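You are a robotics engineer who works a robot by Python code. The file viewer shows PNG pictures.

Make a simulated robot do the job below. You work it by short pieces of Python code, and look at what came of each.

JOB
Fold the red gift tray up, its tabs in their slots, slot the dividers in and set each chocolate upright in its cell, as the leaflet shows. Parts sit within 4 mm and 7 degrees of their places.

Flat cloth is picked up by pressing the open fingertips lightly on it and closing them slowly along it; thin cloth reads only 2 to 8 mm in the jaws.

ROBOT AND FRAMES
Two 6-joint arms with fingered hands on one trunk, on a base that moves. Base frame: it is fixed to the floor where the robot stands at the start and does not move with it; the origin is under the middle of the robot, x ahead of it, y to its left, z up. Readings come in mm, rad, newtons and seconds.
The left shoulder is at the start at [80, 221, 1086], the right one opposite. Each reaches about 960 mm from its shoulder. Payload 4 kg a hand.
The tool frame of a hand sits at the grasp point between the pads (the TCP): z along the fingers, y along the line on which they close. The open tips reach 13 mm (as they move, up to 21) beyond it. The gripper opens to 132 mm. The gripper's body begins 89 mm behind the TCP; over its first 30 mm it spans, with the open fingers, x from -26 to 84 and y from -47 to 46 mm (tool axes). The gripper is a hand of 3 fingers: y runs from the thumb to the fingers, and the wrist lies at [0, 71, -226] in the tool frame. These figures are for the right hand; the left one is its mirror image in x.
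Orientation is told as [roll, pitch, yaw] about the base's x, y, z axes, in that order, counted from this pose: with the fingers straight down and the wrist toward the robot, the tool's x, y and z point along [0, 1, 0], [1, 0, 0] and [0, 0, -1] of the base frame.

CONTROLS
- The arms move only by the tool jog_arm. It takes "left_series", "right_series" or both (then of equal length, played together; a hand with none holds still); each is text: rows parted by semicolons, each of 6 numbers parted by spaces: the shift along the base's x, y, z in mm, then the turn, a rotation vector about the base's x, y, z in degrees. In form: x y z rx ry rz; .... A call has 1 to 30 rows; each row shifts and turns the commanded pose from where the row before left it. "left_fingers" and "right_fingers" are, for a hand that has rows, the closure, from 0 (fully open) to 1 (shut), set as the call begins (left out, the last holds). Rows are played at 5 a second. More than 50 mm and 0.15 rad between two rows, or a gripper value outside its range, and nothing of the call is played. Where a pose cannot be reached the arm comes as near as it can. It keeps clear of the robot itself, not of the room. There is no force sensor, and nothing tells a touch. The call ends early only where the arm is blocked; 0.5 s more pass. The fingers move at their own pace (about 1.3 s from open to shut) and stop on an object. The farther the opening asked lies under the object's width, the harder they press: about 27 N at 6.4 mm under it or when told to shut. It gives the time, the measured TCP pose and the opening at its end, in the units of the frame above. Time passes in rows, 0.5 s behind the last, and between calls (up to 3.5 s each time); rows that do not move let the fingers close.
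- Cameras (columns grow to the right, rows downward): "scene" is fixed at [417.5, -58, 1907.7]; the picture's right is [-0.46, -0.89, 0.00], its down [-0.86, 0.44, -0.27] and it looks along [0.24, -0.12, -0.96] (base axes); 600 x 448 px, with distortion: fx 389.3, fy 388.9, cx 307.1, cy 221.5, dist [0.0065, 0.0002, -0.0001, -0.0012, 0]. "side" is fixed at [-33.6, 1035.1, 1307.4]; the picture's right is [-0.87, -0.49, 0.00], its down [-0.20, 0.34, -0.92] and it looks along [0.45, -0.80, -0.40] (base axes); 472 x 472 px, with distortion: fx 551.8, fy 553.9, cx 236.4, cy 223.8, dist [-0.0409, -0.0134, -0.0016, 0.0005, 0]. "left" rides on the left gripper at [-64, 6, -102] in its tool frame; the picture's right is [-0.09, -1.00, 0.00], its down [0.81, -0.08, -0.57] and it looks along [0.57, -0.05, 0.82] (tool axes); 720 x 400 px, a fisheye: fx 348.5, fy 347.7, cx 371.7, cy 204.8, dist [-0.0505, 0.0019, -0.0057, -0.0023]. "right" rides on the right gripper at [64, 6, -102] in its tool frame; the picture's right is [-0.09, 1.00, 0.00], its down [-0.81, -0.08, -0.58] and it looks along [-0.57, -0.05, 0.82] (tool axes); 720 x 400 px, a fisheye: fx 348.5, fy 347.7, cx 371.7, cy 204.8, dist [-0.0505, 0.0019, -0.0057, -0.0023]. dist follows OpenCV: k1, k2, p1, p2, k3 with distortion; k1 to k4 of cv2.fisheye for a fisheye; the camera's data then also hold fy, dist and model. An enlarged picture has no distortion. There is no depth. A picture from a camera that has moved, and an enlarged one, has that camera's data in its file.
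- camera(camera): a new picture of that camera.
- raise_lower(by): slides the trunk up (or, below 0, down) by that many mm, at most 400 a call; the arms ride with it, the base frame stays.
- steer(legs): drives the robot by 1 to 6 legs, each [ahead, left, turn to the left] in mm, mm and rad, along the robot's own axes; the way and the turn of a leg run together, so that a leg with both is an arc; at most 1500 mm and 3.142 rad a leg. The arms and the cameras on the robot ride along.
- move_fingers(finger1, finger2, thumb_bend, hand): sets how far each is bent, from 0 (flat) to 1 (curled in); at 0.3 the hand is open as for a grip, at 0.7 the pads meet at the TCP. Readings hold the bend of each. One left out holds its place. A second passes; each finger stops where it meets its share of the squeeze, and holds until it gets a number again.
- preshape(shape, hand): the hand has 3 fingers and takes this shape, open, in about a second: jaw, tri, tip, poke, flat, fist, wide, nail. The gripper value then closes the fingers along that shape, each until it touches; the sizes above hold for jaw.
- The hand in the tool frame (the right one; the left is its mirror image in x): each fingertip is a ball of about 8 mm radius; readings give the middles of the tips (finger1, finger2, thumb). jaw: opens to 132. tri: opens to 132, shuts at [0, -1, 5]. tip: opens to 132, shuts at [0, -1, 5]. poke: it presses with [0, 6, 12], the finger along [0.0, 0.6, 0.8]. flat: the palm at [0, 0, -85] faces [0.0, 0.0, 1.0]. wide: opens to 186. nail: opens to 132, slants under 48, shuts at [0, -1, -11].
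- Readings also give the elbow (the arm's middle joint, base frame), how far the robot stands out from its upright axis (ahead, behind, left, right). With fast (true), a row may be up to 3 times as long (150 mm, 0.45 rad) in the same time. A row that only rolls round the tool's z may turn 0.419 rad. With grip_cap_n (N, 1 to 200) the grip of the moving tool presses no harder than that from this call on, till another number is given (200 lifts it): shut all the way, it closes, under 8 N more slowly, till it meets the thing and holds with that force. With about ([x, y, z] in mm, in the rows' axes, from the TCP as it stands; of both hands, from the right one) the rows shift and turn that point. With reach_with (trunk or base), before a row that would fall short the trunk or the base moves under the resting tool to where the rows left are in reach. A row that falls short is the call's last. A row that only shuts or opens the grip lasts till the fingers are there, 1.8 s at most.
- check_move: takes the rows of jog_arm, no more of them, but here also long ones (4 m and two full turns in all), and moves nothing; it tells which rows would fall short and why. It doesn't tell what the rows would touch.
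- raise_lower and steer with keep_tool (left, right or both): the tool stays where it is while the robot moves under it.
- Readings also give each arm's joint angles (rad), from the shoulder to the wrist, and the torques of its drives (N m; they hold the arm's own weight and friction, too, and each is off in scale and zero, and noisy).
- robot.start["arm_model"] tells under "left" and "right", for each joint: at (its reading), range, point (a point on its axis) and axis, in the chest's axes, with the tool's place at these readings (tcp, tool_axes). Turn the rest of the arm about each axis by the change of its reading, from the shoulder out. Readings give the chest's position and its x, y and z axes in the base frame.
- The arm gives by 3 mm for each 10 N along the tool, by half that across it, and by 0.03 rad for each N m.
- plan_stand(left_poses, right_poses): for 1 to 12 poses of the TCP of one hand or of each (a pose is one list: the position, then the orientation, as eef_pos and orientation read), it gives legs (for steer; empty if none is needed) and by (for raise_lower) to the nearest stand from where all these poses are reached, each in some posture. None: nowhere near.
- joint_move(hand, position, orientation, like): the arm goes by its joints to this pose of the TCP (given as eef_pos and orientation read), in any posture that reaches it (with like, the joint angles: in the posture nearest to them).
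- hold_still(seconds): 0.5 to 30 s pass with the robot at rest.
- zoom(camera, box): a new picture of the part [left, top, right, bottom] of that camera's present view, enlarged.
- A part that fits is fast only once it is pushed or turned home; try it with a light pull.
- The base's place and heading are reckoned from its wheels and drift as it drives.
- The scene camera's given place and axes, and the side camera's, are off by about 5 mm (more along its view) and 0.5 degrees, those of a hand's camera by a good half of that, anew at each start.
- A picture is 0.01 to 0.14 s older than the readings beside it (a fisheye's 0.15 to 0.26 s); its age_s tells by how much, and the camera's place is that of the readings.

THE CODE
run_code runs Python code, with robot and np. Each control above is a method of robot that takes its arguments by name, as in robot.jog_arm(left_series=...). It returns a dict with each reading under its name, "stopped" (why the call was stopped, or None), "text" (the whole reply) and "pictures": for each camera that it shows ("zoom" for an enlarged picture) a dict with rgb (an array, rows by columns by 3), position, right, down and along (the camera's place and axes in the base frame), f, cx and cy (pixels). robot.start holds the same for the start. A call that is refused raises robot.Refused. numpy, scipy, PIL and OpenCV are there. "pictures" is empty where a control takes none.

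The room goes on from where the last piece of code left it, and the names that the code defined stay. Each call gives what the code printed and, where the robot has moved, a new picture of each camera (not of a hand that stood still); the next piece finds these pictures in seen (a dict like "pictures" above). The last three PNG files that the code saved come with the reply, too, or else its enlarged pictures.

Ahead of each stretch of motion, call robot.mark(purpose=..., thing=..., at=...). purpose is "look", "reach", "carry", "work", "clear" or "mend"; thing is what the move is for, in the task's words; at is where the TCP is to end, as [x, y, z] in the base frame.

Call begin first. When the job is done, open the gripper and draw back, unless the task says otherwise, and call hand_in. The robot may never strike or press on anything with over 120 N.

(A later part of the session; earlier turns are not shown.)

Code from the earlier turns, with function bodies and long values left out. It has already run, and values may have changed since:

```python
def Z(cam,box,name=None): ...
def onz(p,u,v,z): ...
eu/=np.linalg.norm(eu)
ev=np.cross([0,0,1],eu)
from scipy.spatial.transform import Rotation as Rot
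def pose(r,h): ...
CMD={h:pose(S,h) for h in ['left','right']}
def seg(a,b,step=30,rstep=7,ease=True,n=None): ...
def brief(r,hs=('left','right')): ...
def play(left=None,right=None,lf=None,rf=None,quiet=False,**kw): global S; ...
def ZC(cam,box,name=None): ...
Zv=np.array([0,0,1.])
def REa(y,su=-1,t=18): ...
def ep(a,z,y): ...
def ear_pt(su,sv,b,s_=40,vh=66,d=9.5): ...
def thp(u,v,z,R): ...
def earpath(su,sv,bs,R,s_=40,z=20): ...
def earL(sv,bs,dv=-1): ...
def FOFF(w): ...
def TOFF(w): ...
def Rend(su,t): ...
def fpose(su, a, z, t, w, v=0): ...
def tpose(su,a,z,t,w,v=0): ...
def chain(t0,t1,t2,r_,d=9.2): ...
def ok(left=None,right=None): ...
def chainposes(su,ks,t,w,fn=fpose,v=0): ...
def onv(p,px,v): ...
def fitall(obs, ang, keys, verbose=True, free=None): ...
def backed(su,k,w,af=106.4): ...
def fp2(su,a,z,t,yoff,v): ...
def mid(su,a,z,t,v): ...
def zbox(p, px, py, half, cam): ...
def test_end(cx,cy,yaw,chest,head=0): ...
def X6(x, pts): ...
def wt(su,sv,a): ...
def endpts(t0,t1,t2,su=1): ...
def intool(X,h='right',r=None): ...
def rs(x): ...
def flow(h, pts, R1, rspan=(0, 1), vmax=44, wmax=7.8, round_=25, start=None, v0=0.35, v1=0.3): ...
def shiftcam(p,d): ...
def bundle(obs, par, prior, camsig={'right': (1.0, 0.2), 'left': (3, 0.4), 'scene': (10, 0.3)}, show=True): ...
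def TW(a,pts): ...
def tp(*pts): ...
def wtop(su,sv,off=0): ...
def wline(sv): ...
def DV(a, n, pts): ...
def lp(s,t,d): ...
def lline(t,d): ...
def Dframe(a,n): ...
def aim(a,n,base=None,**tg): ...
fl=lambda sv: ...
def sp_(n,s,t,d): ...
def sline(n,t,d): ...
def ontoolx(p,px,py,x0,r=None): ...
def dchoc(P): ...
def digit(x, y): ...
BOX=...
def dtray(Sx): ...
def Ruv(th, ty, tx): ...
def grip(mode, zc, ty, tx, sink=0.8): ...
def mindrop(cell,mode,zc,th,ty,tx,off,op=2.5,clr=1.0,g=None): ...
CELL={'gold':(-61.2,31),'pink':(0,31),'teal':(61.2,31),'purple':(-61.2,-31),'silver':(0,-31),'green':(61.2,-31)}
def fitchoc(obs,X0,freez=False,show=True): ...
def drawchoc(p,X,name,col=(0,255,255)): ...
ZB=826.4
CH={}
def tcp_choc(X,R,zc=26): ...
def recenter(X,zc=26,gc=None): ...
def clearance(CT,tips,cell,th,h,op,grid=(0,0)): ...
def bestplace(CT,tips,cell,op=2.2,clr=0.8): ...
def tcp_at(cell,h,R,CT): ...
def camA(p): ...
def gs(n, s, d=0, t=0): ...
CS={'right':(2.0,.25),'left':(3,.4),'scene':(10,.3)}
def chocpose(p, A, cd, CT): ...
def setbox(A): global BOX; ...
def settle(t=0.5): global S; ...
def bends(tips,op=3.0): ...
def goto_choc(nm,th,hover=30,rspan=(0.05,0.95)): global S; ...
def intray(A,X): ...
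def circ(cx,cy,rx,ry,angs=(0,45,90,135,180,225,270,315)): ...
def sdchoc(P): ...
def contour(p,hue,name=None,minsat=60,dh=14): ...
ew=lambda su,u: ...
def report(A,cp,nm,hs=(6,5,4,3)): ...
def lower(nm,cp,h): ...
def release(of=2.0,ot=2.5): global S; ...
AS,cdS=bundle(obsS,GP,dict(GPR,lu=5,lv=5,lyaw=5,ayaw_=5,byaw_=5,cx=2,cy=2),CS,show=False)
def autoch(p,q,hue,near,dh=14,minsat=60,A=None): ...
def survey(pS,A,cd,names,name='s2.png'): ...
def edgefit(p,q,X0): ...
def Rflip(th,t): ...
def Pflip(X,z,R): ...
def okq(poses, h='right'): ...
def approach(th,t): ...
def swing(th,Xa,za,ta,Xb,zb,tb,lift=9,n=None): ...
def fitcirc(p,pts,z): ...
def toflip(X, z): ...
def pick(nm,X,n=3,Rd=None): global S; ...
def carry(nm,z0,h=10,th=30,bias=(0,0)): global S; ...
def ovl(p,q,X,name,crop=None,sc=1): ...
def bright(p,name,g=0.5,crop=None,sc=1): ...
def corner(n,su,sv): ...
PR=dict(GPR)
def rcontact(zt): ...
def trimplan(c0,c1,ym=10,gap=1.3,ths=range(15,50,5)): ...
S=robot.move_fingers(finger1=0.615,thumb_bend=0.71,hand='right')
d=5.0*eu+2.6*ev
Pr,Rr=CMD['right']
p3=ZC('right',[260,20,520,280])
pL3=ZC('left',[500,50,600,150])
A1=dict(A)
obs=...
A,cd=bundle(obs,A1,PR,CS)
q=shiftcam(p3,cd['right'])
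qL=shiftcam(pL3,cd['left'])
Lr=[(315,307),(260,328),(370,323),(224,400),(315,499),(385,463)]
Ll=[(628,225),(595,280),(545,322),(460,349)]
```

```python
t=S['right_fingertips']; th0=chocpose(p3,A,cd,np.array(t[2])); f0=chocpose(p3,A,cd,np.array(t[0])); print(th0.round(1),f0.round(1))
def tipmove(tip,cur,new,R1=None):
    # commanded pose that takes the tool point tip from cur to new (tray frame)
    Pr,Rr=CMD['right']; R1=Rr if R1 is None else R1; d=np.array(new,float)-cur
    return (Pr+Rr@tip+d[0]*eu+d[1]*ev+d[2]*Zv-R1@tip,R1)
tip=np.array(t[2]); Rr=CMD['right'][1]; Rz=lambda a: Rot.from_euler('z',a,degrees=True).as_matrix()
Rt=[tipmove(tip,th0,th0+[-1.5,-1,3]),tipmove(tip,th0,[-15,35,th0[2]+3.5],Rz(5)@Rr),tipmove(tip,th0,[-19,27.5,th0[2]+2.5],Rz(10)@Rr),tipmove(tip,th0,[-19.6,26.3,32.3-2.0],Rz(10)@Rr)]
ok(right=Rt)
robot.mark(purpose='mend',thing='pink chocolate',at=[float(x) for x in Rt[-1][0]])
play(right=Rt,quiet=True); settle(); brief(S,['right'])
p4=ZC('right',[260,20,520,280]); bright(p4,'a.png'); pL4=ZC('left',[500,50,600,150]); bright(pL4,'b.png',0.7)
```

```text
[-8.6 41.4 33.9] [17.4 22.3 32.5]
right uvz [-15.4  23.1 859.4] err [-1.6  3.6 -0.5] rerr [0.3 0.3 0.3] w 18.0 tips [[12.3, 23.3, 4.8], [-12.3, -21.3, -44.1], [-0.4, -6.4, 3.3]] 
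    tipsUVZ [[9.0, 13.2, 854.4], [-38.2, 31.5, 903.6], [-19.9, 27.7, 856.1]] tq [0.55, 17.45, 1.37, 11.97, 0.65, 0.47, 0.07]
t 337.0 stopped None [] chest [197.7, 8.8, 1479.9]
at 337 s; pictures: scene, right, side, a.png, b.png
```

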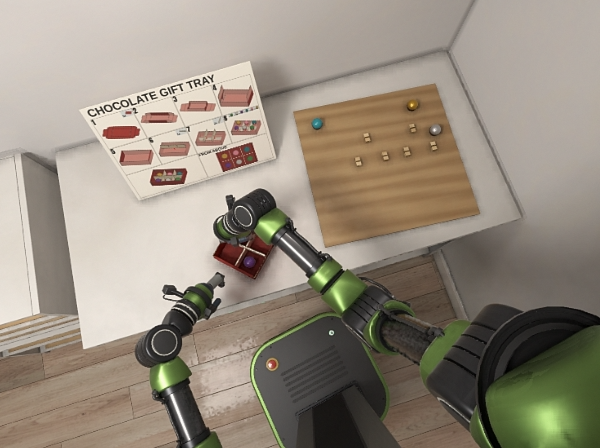

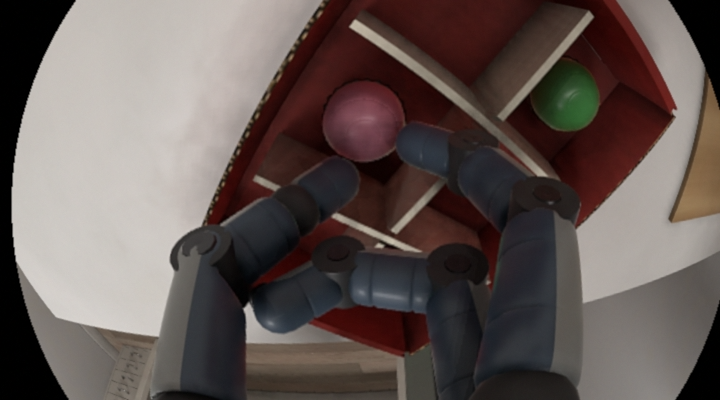

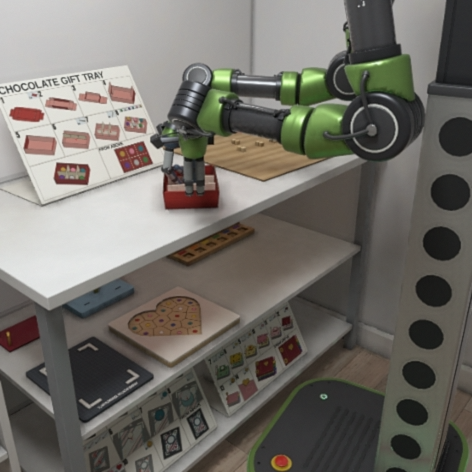

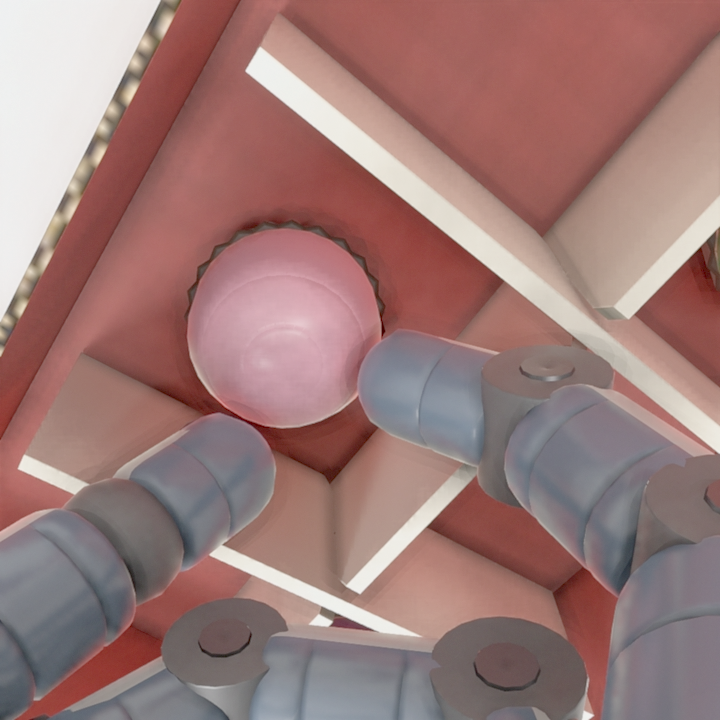

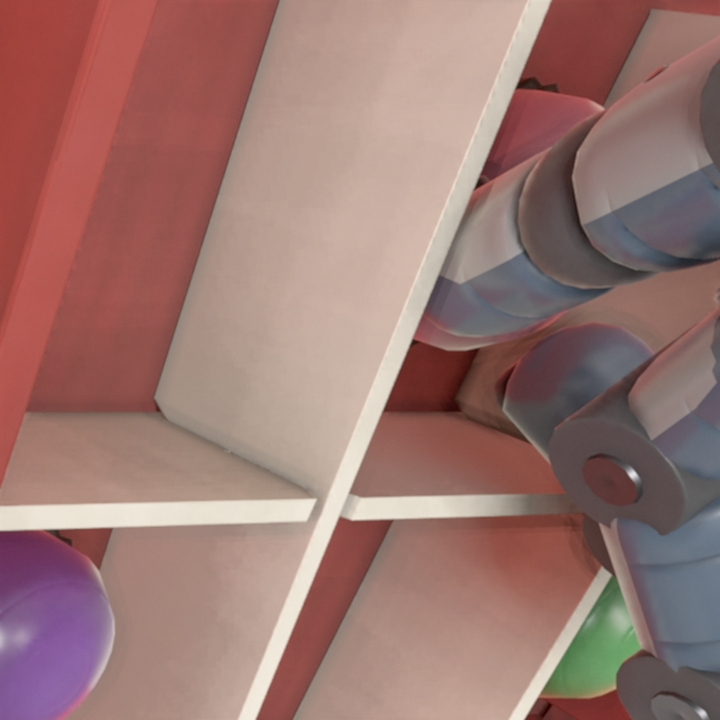

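```python
A1=dict(A); PR2=dict(PR); PR2.update(byaw_=8,ayaw_=3)
obs=[('right',p4,[(gs('a',1),253,59),(gs('a',1,1,-1.5),279,15),(gs('b',1,1,-1.5),82,352),(gs('b',1),22,461),(corner('a',1,1),543,238),(corner('b',1,1),329,481),(lp(31.9,0,0),622,312),(lp(-28.7,0,0),351,588),(gs('b',[10,50],0,1.5),212,555),(fl(1),238,5),(fl(1),20,405),(wline(1),170,0),(wline(1),0,345)]),
     ('left',pL4,[(corner('a',-1,1),455,412),(lp(-31.9,0,0),311,510),(lp(-28.7,0,0),347,508),(gs('b',[10,50],0,-1.5),550,0),(gs('b',[10,50],0,-1.5),385,412),(gs('b',[10,50],1,1.5),277,0)])]
A,cd=bundle(obs,A1,PR2,CS)
q=shiftcam(p4,cd['right']); qL=shiftcam(pL4,cd['left'])
Lr=[(285,219),(215,250),(355,250),(186,320),(386,320),(285,428),(215,395),(345,405)]
X=fitchoc([(q,Lr)],TW(A,[[0,31,0]])[0]); print(intray(A,X).round(1))
t=S['right_fingertips']; th0=chocpose(p4,A,cd,np.array(t[2])); f0=chocpose(p4,A,cd,np.array(t[0])); print(th0.round(1),f0.round(1))
```

```text
{'cx': '699.3±1.4', 'cy': '-26.0±1.5', 'yaw': '35.4±0.3', 'F': '84.9±0.5', 'N': '84.6±1.5', 'lu': '-0.5±1.3', 'lv': '-2.0±0.3', 'lh': '35.3±0.2', 'lyaw': '-0.4±0.4', 'lpitch': '0.0±0.1', 'llean': '-0.0±0.1', 'hl': '88.5±0.2', 'H': '35.9±0.2', 'hs': '57.6±0.2', 'ayaw_': '0.8±0.5', 'byaw_': '5.5±0.5'}
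right [ 0.4 -0.4 -1.7 -0.   0.1 -0. ] res mm [ 0.4 -0.9 -1.2  0.6 -0.5  0.4  0.1 -0.5  0.5 -0.3  1.4 -0.2 -0.6  0.7 -0.2  0.9 -0.9  0.1 -0.1 -0.1  0.2]
left [ 0.3 -0.2  1.5  0.3  0.8 -0. ] res mm [-0.3  0.   2.6 -0.1 -0.2  0.2 -0.1  0.1  0.3]
choc [722.   -6.3 822.7] res [0.3 0.1 0.1 0.2 0.3 0.4 0.1 0.1]
[-2.9 29.9  0. ]
[-21.3  29.5  31.8] [ 7.6 15.  30.2]
at 337 s; pictures: none, as the robot has not moved
```

```python
Pr,Rr=CMD['right']; d=4.6*eu-0.3*ev
play(right=[(Pr+0.45*d-0.3*Zv,Rr),(Pr+d-0.3*Zv,Rr)],quiet=True); settle(); brief(S,['right'])
p5=ZC('right',[260,20,520,280]); bright(p5,'a.png'); pL5=ZC('left',[500,50,600,150]); bright(pL5,'b.png',0.7)
```

```text
right uvz [-10.   21.2 859.2] err [-0.8  2.  -0.4] rerr [0.3 0.3 0.3] w 17.8 tips [[12.3, 23.3, 4.8], [-12.3, -21.3, -44.1], [-0.4, -6.4, 3.3]] 
    tipsUVZ [[14.4, 11.3, 854.2], [-32.8, 29.6, 903.4], [-14.5, 25.8, 855.9]] tq [0.52, 17.29, 1.25, 11.94, 0.57, 0.45, 0.07]
t 338.3 stopped None [] chest [197.7, 8.8, 1479.9]
at 338 s; pictures: scene, right, side, a.png, b.png
```

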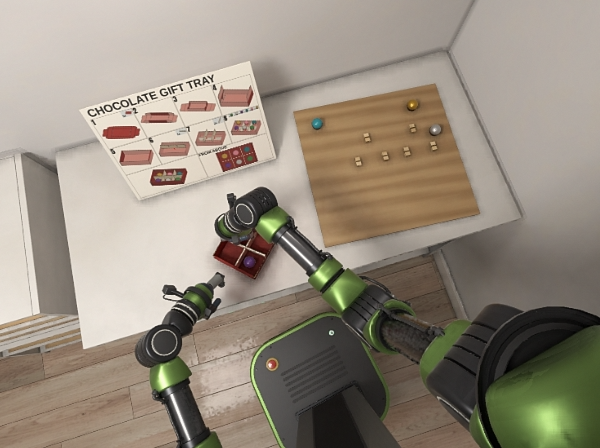

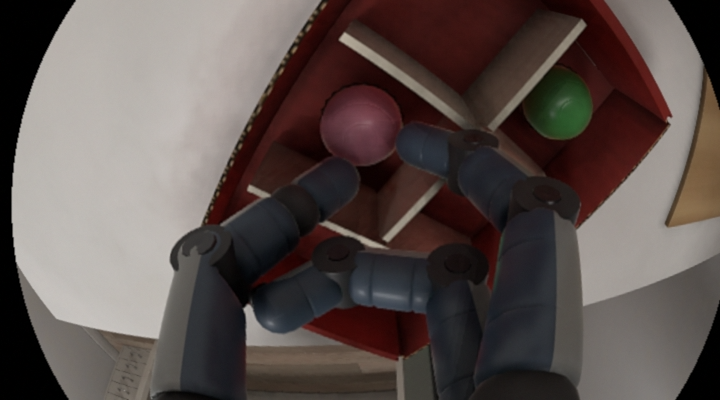

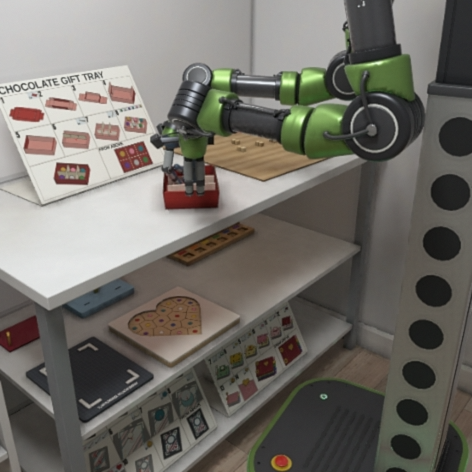

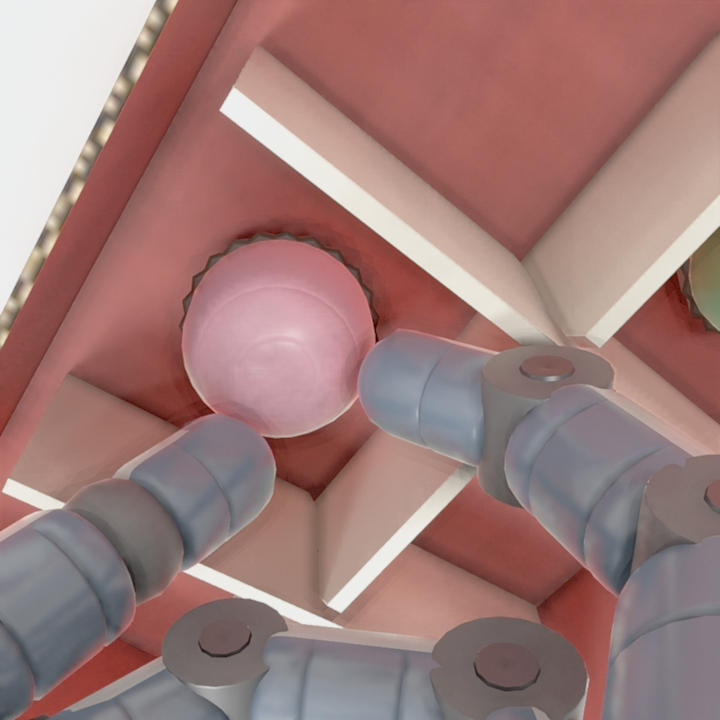

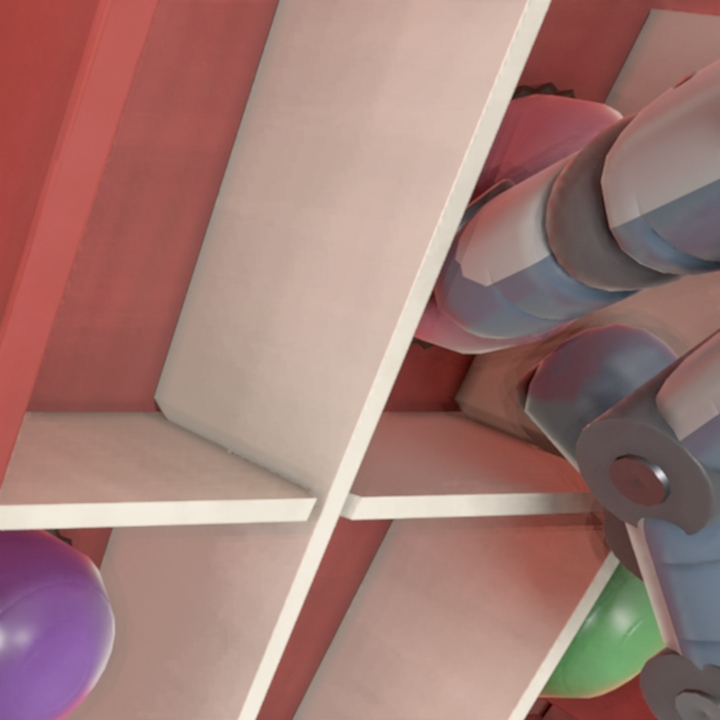

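```python
A1=dict(A)
obs=[('right',p5,[(gs('a',1),227,98),(gs('a',1,1,-1.5),259,46),(gs('b',1,1,-1.5),67,373),(gs('b',1),6,485),(corner('a',1,1),521,261),(corner('b',1,1),313,499),(lp(31.9,0,0),592,342),(lp(-28.7,0,0),333,609),(gs('b',[10,50],0,1.5),186,572),(fl(1),238,5),(fl(1),5,425),(wline(1),168,0),(wline(1),0,338)])]
A,cd=bundle(obs,A1,PR2,CS)
q=shiftcam(p5,cd['right'])
Lr=[(275,232),(210,260),(345,262),(180,330),(378,325),(280,437),(205,400),(340,410)]
X=fitchoc([(q,Lr)],TW(A,[[0,31,0]])[0]); print(intray(A,X).round(1))
```

```text
{'cx': '699.7±1.5', 'cy': '-25.7±1.5', 'yaw': '35.0±0.3', 'F': '84.9±0.5', 'N': '84.6±1.5', 'lu': '-0.5±1.3', 'lv': '-1.7±0.4', 'lh': '35.3±0.2', 'lyaw': '-0.1±0.4', 'lpitch': '0.0±0.0', 'llean': '-0.0±0.1', 'hl': '88.5±0.2', 'H': '36.0±0.2', 'hs': '57.4±0.2', 'ayaw_': '0.8±0.5', 'byaw_': '5.8±0.6'}
right [-0.4 -0.3  0.4 -0.1  0.2  0. ] res mm [ 0.4 -0.9 -1.1  0.6 -0.3  0.5 -0.  -0.3  0.6 -0.1  1.4 -0.3 -0.3  0.5 -0.4  0.6 -0.8  0.1 -0.2 -0.2  0.2]
choc [724.   -8.5 822.7] res [-0.  -0.  -0.2  0.1  0.3  0.1 -0.1 -0.4]
[-0.1 29.7  0. ]
at 338 s; pictures: none, as the robot has not moved
```

```python
p1=goto_choc('silver',0)
pp=ZC('right',[100,0,620,400],'a.png')
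```

```text
right uvz [ 542.2 -327.6  885.5] err [ 0.3  0.3 -1. ] rerr [ 0.5 -0.3  0.4] w 35.5 tips [[12.2, 29.0, 4.3], [-12.3, -21.3, -44.1], [0.2, -20.0, 3.3]] 
    tipsUVZ [[535.6, -358.3, 880.9], [544.5, -303.5, 929.8], [553.8, -311.3, 882.3]] tq [0.46, 28.7, 1.23, 11.9, 0.53, 0.4, 0.05]
t 344.7 stopped None [] chest [198.0, 7.0, 1479.4]
at 345 s; pictures: scene, right, side, r1.png, a.png
```

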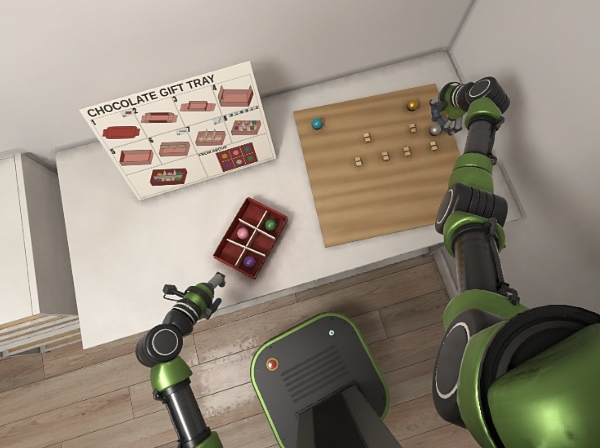

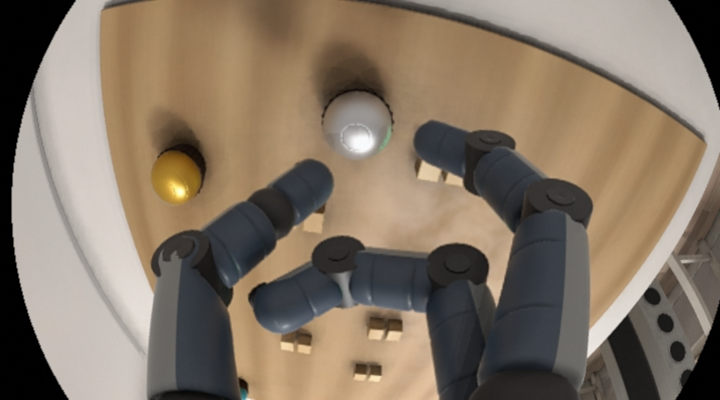

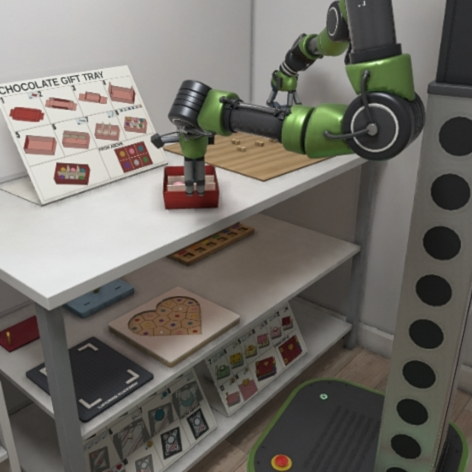

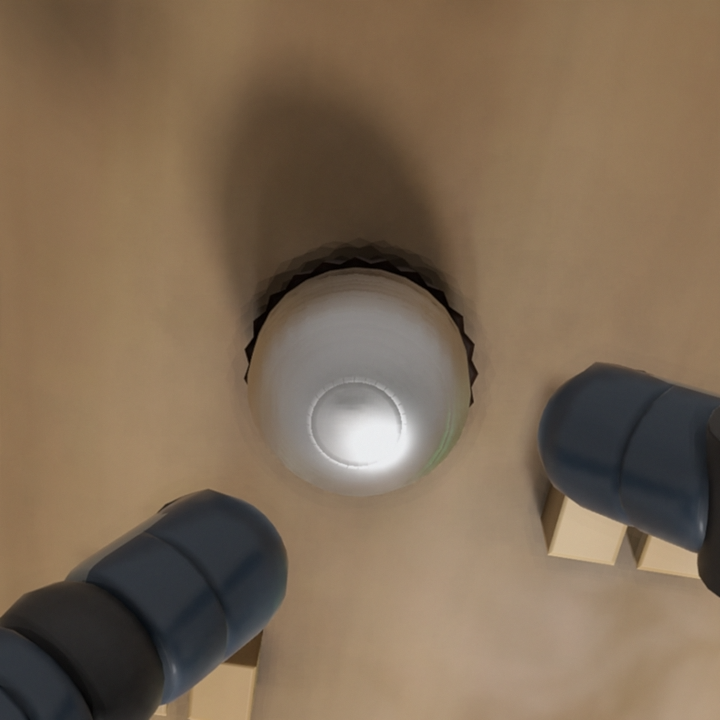

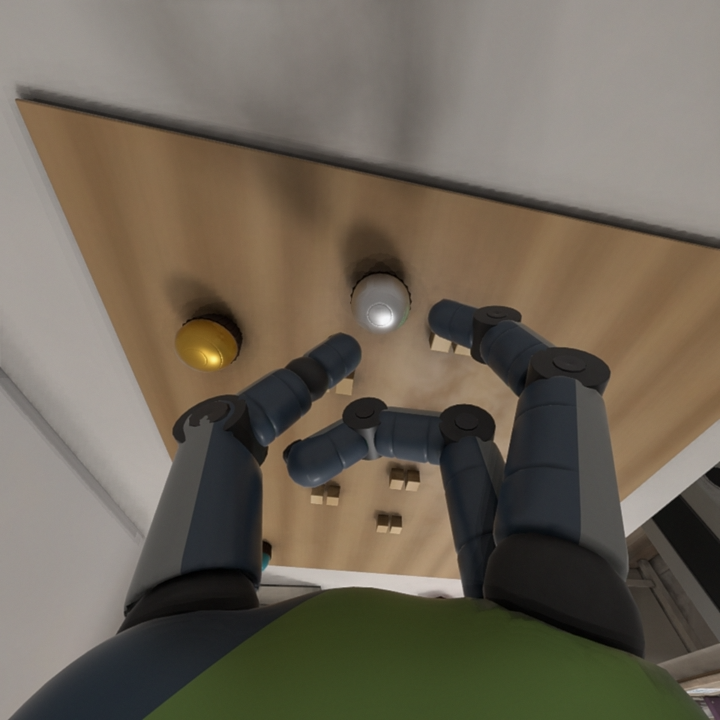

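```python
X=fitchoc([(p1,[(358,257),(290,278),(430,283),(246,365),(476,385),(360,497),(275,462),(445,462)])],CH['silver']); CH['silver']=X
print('block',onz(p1,548,555,ZB+12).round(0),onz(p1,568,497,ZB+12).round(0),intool(X).round(1))
pS=Z('scene',[205,190,300,285]); survey(pS,AS,cdS,['purple','green','pink'])
```

```text
choc [ 747.  -659.2  826.4] res [0.1 0.7 0.4 0.3 0.3 0.3 0.9 0.6]
block [ 720. -626.  838.] [ 717. -637.  838.] [[ 4.6 -0.3 59.1]]
purple [-61.1 -26.6] off [-0.1  4.2] res 0.12 dr 0.39
green [ 59.5 -27.5] off [-1.5  3.3] res 0.15 dr 0.43
pink [ 1.2 30.4] off [ 1.2 -0.4] res 0.14 dr 0.36
at 345 s; pictures: s2.png
```

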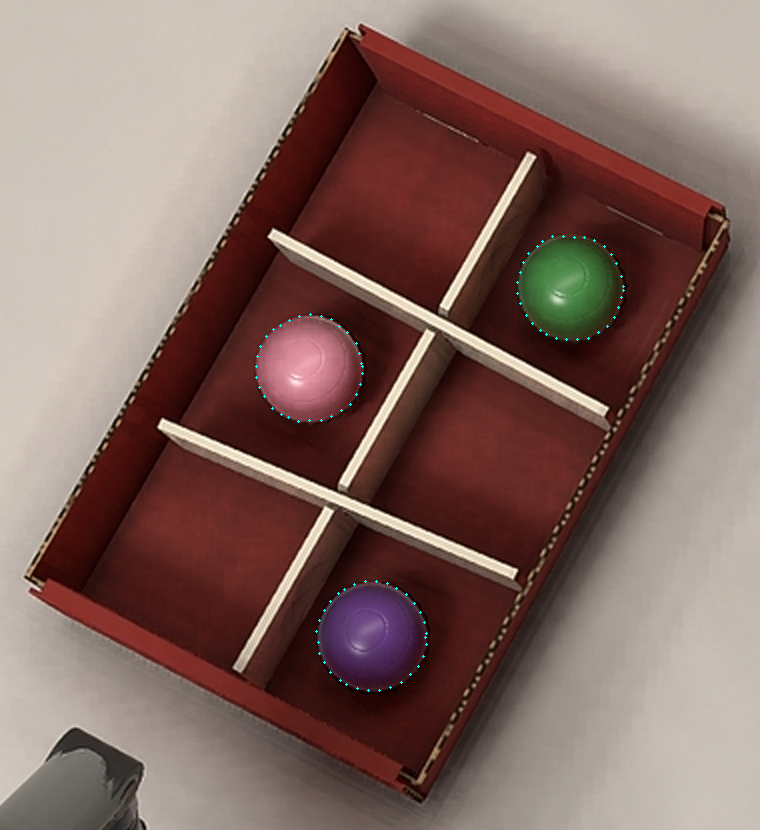

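```python
def pick(nm,X,n=3,Rd=None,ym=2.0,zt=19.5):
    global S
    gc=np.array([6.3,ym,6.9])
    P,R=pose(S,'right'); Pc,Rc=CMD['right']; Rd=Rc if Rd is None else Rd
    Pg=np.array(X)+[0,0,zt]-Rd@gc+(Pc-P)*[1,1,0.5]
    Rt=seg(CMD['right'],(Pg,Rd),n=n); ok(right=Rt)
    play(right=Rt,grip_cap_n=7,quiet=True); print('down',S['right_fingertips'],intool(X).round(1))
    yc=intool(X)[0][1]
    S=robot.move_fingers(finger1=0.7,thumb_bend=round(0.59+(yc-20.0+27.5)/165,3),hand='right')
    z0=pose(S,'right')[0][2]-ZB; print('closed',S['right_fingertips'],S['right_bend'],'base at z_tool',z0,'xy',intool(X).round(1))
    return z0
z0=pick('silver',X,n=4)
p1=ZC('right',[260,30,500,270],'a.png')
```

```text
down [[12.2, 29.0, 4.3], [-12.3, -21.3, -44.1], [0.1, -27.3, 4.3]] [[ 6.1  2.3 24.5]]
closed [[12.4, 22.5, 8.5], [-12.3, -21.3, -44.1], [0.2, -19.7, 3.3]] [0.6, 1.0, 0.64] base at z_tool 24.800000000000068 xy [[ 6.   1.9 24.7]]
at 347 s; pictures: scene, right, side, a.png
```

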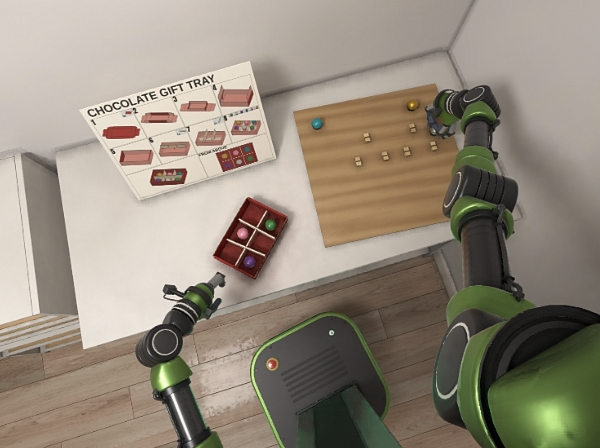

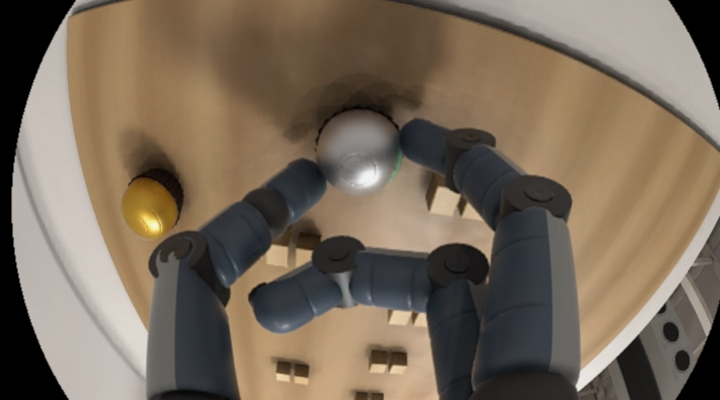

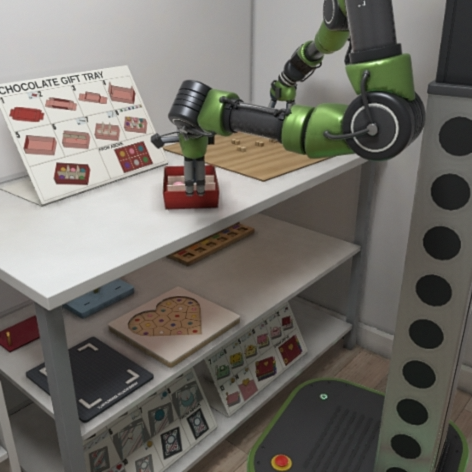

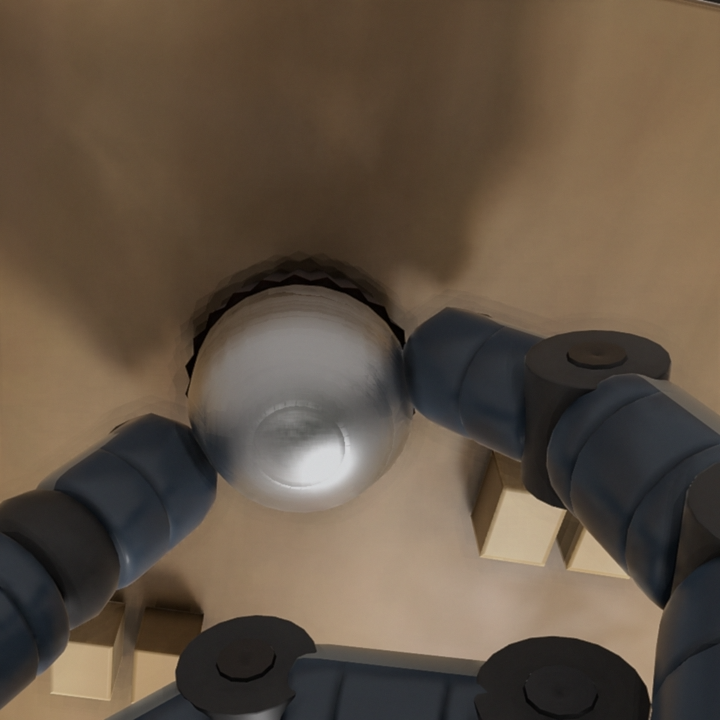

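```python
CT=carry('silver',z0,h=23,th=30,bias=np.array([1.5,-3.5]))
p1=ZC('right',[170,0,550,380]); bright(p1,'a.png'); pL=ZC('left',[470,20,650,200]); bright(pL,'b.png',0.7)
```

```text
lifted [[12.4, 23.4, 8.6], [-12.3, -21.3, -44.1], [0.0, -18.0, 4.3]] 43.4
right uvz [ -5.8 -33.1 870.1] err [-1.2  1.6 -0.4] rerr [0.3 0.5 0.2] w 28.7 tips [[12.4, 23.4, 8.6], [-12.3, -21.3, -44.1], [0.0, -18.0, 4.3]] 
    tipsUVZ [[16.6, -47.2, 861.3], [-26.8, -20.7, 914.4], [-14.9, -17.6, 865.8]] tq [0.63, 13.26, 1.06, 12.0, 0.56, 0.48, 0.07]
t 354.5 stopped None [] chest [197.6, 8.1, 1479.6]
at 354 s; pictures: scene, right, side, a.png, b.png
```

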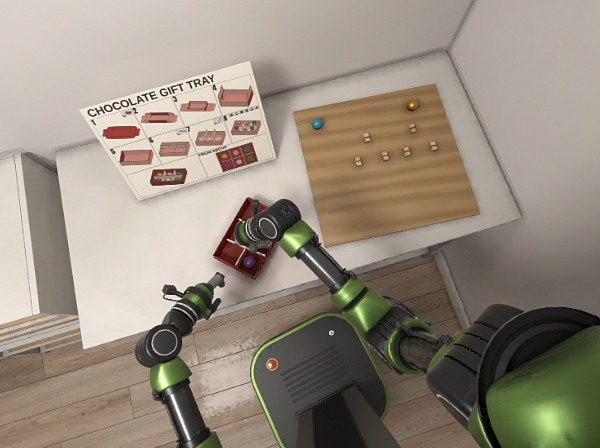

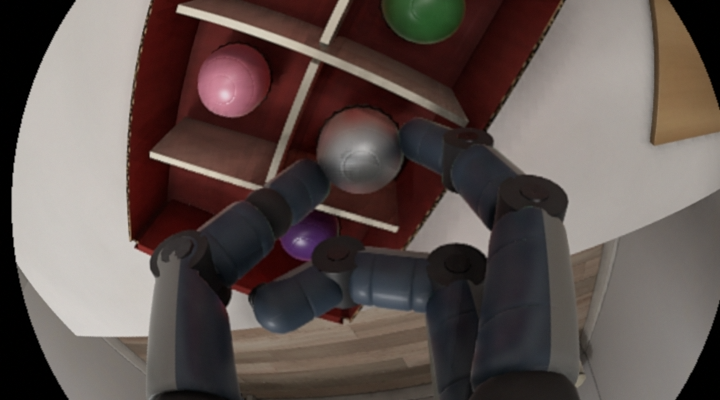

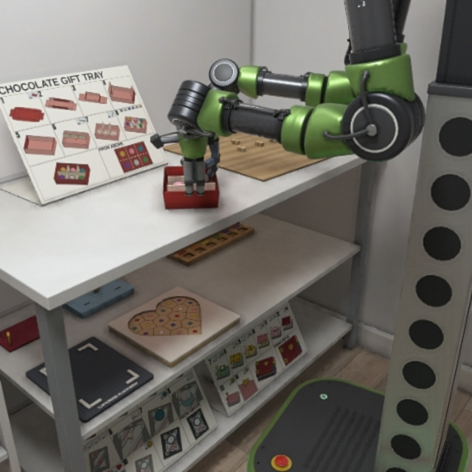

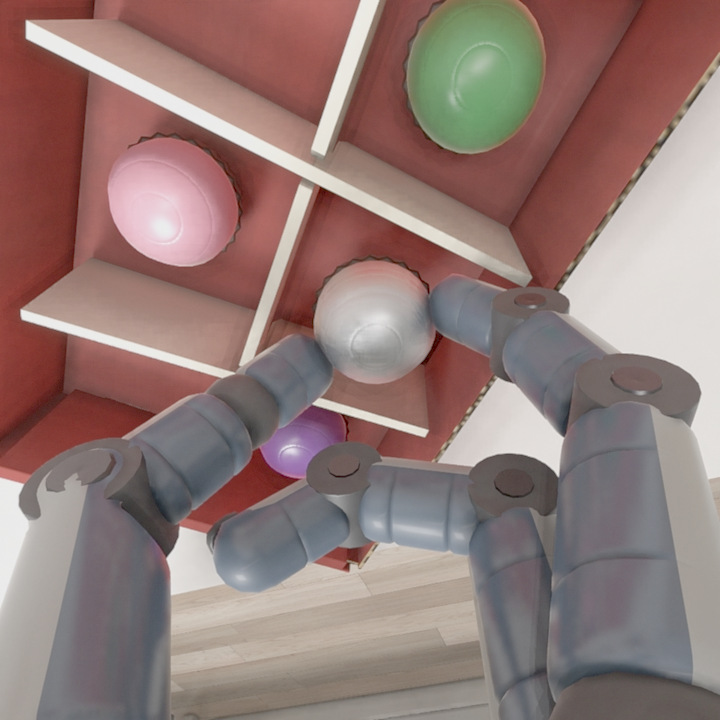

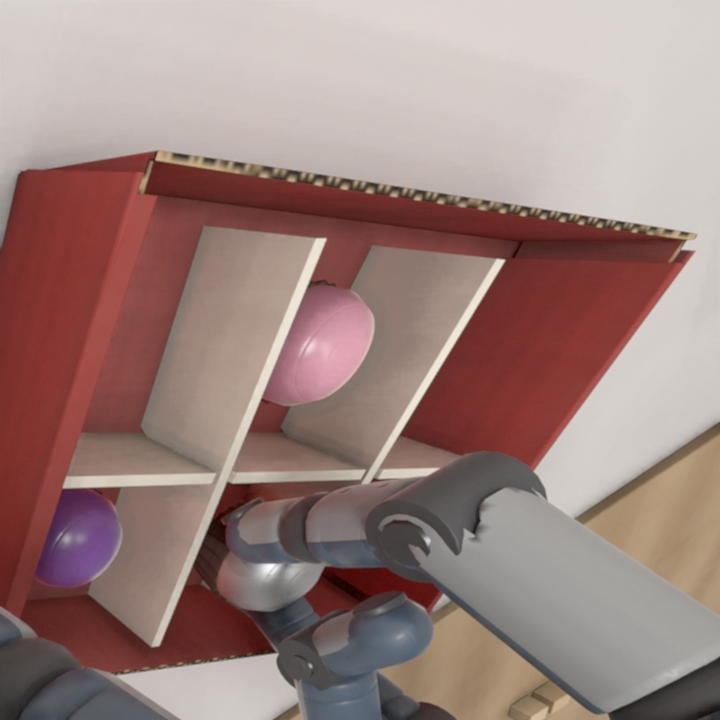

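```python
A1=dict(A)
obs=[('right',p1,[(gs('a',1),27,29),(gs('a',-1),529,283),(gs('a',-1,1,-1.5),507,227),(gs('b',1),22,315),(gs('b',-1),426,433),(gs('b',1,1,-1.5),92,258),(gs('b',-1,1,-1.5),423,368),(lp(31.9,0,0),318,153),(lp(28.7,0,0),309,181),(lp(-28.7,0,0),246,364),(fl(1),89,85),(fl(1),66,388),(fl(-1),641,2),(fl(-1),510,224),(wline(-1),720,67),(wline(-1),442,448)])]
A,cd=bundle(obs,A1,PR2,CS)
q=shiftcam(p1,cd['right'])
Xm=chocpose(p1,A,cd,CT); print('by CT',Xm.round(1))
X=fitchoc([(q,[(314,322),(372,256),(335,266),(412,266),(373,383),(435,325)])],TW(A,[Xm])[0]); cp=intray(A,X); print(cp.round(1))
for nm,L in (('pink',[(108,190),(165,133),(242,215),(185,266)]),('green',[(404,70),(546,60),(468,153)])):
    print(nm,intray(A,fitchoc([(q,L)],TW(A,[[*CELL[nm],0]])[0],show=False)).round(1))
def setbox(A):
    global BOX
    u,v=A['lu'],A['lv']; k=np.radians(A['lyaw'])
    BOX=[((-88.5+u+29.5*i,v-1.5+k*(-74+29.5*i),0),(-59+u+29.5*i,v+1.5+k*(-74+29.5*i),35.6)) for i in range(6)]
    for n,c in (('a',30.3),('b',-30.3)):
        kk=-np.radians(A['lyaw']+A[n+'yaw_'])
        BOX+=[((c-1.5+u+kk*(-53.2+9.67*i),v-58+9.67*i,0),(c+1.5+u+kk*(-53.2+9.67*i),v-58+9.67*(i+1),35.6)) for i in range(12)]
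    BOX+=[((90.5,-62,0),(97.4,62,42.6)),((-97.4,-62,0),(-90.5,62,42.6)),((-95,63.6,0),(95,66,41)),((-95,-66,0),(95,-63.6,41))]
setbox(A); t=S['right_fingertips']
for h in range(6,22,2): print(h,[np.round(clearance(CT,t,(0.5,-30.8),th,h,op),1).tolist() for th in (25,30) for op in (0,2.2)])
```

```text
{'cx': '699.4±1.5', 'cy': '-24.4±1.6', 'yaw': '35.4±0.3', 'F': '84.9±1.5', 'N': '83.9±0.7', 'lu': '-1.2±1.4', 'lv': '-2.2±0.3', 'lh': '35.4±0.2', 'lyaw': '-0.3±0.4', 'lpitch': '0.0±0.1', 'llean': '-0.0±0.1', 'hl': '88.5±0.2', 'H': '36.0±0.2', 'hs': '57.7±0.2', 'ayaw_': '-0.4±0.3', 'byaw_': '4.2±0.5'}
right [ 0.3 -1.3  0.5  0.2  0.2 -0. ] res mm [ 0.2 -0.1  0.2 -1.4 -0.5  0.6  0.5 -0.9  0.1 -0.2  0.2  0.3 -0.3 -0.4 -0.6  2.5  0.4 -0.9 -0.7  2.8  0.5  0.3 -0.7 -0.4  0.6 -1.2]
by CT [ -0.  -32.5  23.3]
choc [677.2 -43.  846. ] res [-0.  -1.3  0.5  0.2  0.  -0.1]
[  2.3 -28.9  23.3]
pink [ 0.9 29.5  0. ]
green [ 59.2 -29.    0. ]
6 [[-4.3, -4.3], [-5.9, -5.8], [-3.3, -2.9], [-4.1, -4.6]]
8 [[-3.9, -3.1], [-4.9, -4.8], [-2.5, -1.9], [-3.4, -3.5]]
10 [[-2.8, -2.0], [-3.9, -3.7], [-1.8, -0.8], [-2.6, -2.3]]
12 [[-1.7, -0.9], [-2.7, -2.5], [-1.1, 0.3], [-1.8, -1.2]]
14 [[-0.4, 0.2], [-1.6, -1.4], [-0.4, 1.5], [-1.2, -0.2]]
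16 [[0.7, 1.4], [-0.6, -0.3], [0.4, 2.6], [-0.5, 1.0]]
18 [[1.8, 2.5], [0.6, 0.9], [1.3, 3.6], [0.2, 2.1]]
20 [[3.0, 3.7], [1.7, 2.1], [2.0, 4.8], [1.0, 3.2]]
at 354 s; pictures: none, as the robot has not moved
```

```python
p2=ZC('right',[260,30,500,270]); bright(p2,'a.png',0.7)
pL2=ZC('left',[500,110,590,200]); bright(pL2,'b.png',0.6)
P,R=pose(S,'right')
for L in ([(302,273),(186,385),(413,400),(302,513),(225,298),(380,300)],):
    for fz in (False,True):
        Xx=fitchoc([(p2,L)],P+R@CT,freez=fz); print('pick picture in tool',intool(Xx).round(1))
```

```text
choc [676.8 -41.4 845.2] res [-0.6  0.  -0.1  0.3  0.4  0.8]
pick picture in tool [[ 8.5  0.3 24.8]]
choc [677.3 -41.7 846.5] res [-0.8 -0.1 -0.2  0.1  0.3  0.6]
pick picture in tool [[ 9.   0.4 23.5]]
at 354 s; pictures: a.png, b.png
```

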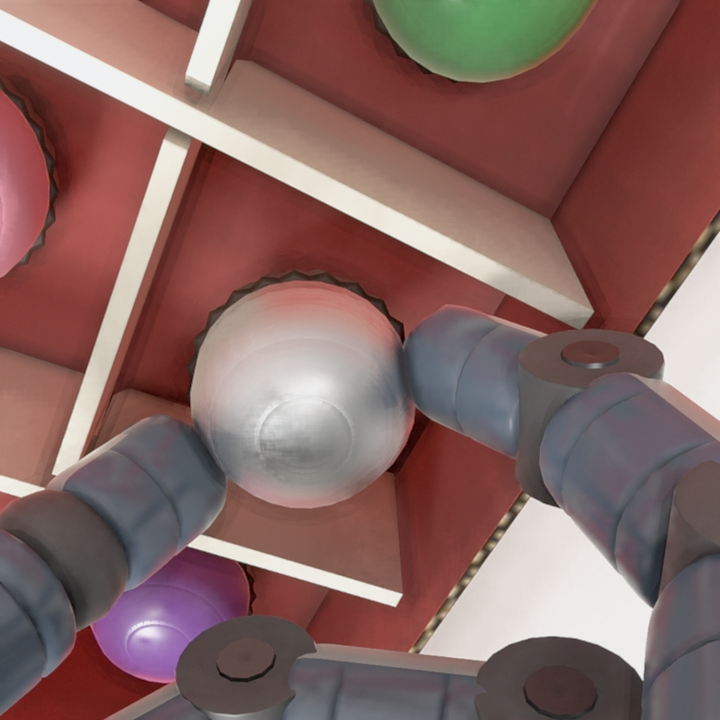

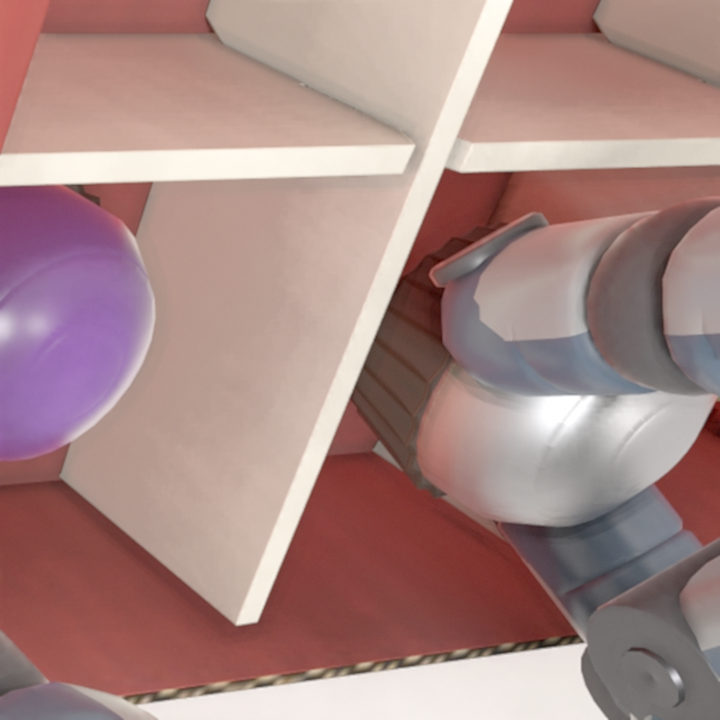

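```python
CT=np.array([8.8,0.9,24.6]); print(chocpose(p1,A,cd,CT).round(1))
for h in range(8,22,2): print(h,[np.round(clearance(CT,t,(0.5,-30.5),th,h,op),1).tolist() for th in (30,35,40) for op in (0,2.2)])
```

```text
[  1.9 -29.3  23.5]
8 [[-4.9, 0.5], [-5.7, -1.2], [-3.1, -0.6], [-4.2, -1.7], [-4.7, -1.7], [-5.8, -3.1]]
10 [[-3.7, 1.5], [-4.8, -0.0], [-2.2, 0.3], [-3.1, -0.8], [-3.8, -0.9], [-4.9, -2.1]]
12 [[-2.7, 2.3], [-3.7, 1.1], [-1.3, 1.1], [-2.2, -0.0], [-3.0, 0.0], [-3.9, -1.2]]
14 [[-1.5, 3.1], [-2.6, 2.1], [-0.4, 1.9], [-1.4, 0.8], [-2.1, 0.6], [-3.1, -0.3]]
16 [[-0.3, 3.8], [-1.6, 2.8], [0.4, 2.6], [-0.6, 1.6], [-1.1, 1.4], [-2.3, 0.4]]
18 [[0.7, 4.5], [-0.5, 3.5], [1.2, 3.2], [0.2, 2.4], [-0.1, 2.2], [-1.4, 1.1]]
20 [[1.8, 5.0], [0.6, 4.3], [2.1, 3.9], [1.0, 3.1], [0.7, 3.0], [-0.4, 1.9]]
at 354 s; pictures: none, as the robot has not moved
```

```python
cp=np.array([2.0,-29.2,23.2]); Rr=CMD['right'][1]; goal=np.array([0.0,-29.8,12.3])
Rt=[tipmove(CT,cp,[goal[0],goal[1],cp[2]+k*(goal[2]-cp[2])],Rz(3.5)@Rr) for k in (0.3,0.7,1)]; ok(right=Rt)
robot.mark(purpose='carry',thing='silver chocolate',at=[float(x) for x in Rt[-1][0]])
play(right=Rt,quiet=True); settle(); brief(S,['right'])
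p1=ZC('right',[170,0,550,380]); bright(p1,'a.png'); pL=ZC('left',[470,20,650,200]); bright(pL,'b.png',0.7)
```

```text
right uvz [ -7.4 -35.1 858.1] err [-1.   0.7 -1.5] rerr [0.2 0.4 0.2] w 28.9 tips [[12.4, 23.4, 8.6], [-12.3, -21.3, -44.1], [0.0, -18.0, 4.3]] 
    tipsUVZ [[15.9, -47.7, 849.4], [-29.1, -24.0, 902.3], [-17.4, -20.1, 853.8]] tq [0.65, 12.21, 1.01, 11.62, 0.71, 0.52, 0.06]
t 356.2 stopped None [] chest [197.6, 8.1, 1479.6]
at 356 s; pictures: scene, right, side, a.png, b.png
```

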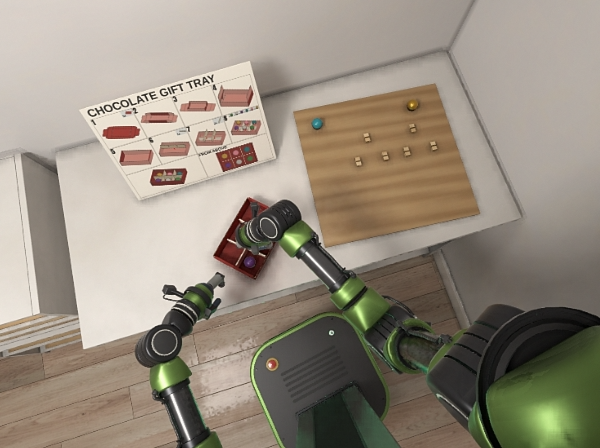

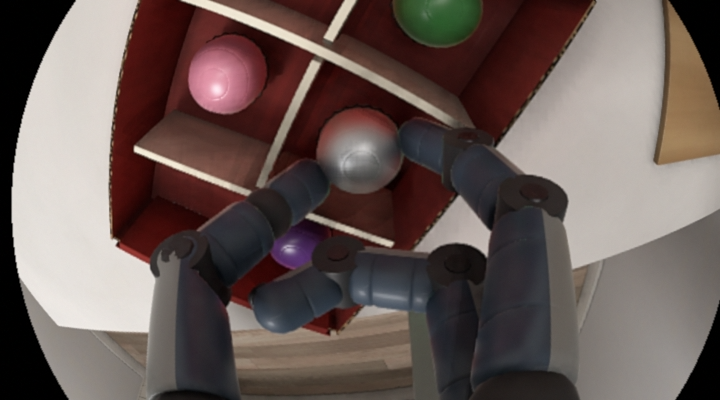

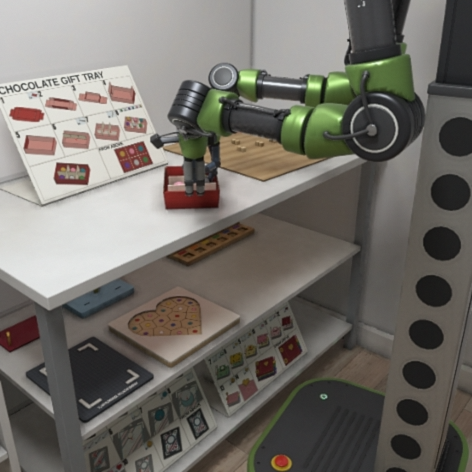

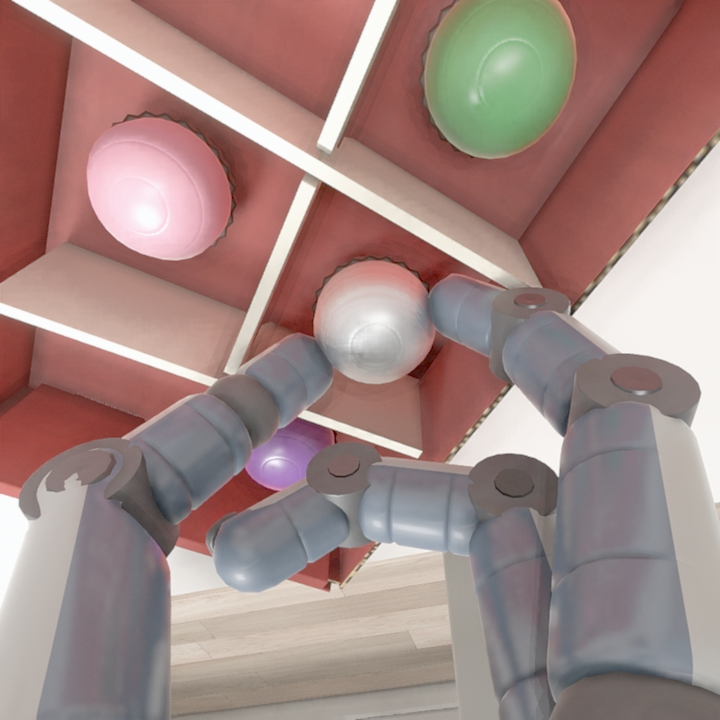

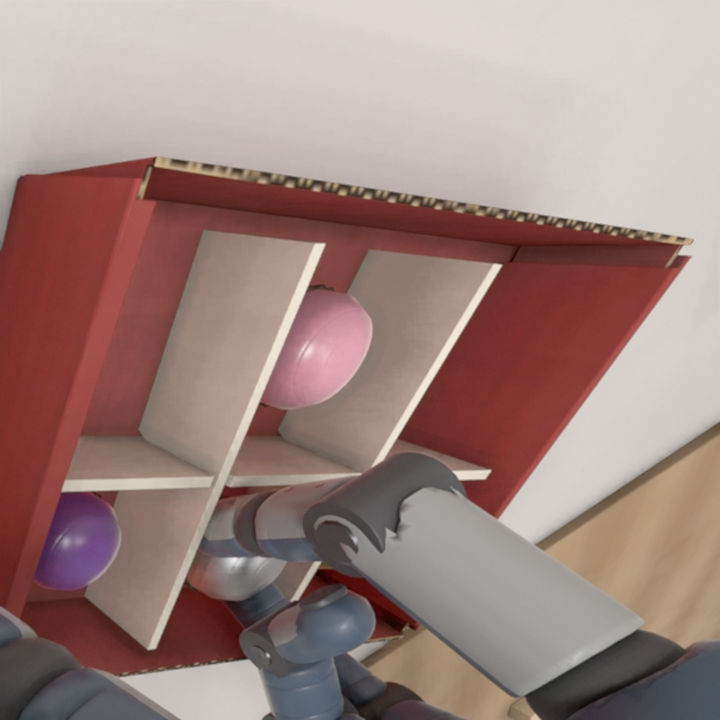

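```python
robot.mark(purpose='clear',thing='silver chocolate',at=[float(x) for x in CMD['right'][0]+40*Zv])
release(1.0,3.2); settle()
p1=ZC('right',[170,0,550,380]); bright(p1,'a.png'); pL=ZC('left',[470,20,650,200]); bright(pL,'b.png',0.7)
```

```text
{'finger1': 0.607, 'thumb_bend': 0.628}
[[12.0, 25.3, 4.6], [-12.3, -21.3, -44.1], [-0.3, -20.6, 3.6]] [0.59, 1.0, 0.62]
at 358 s; pictures: scene, right, side, a.png, b.png
```

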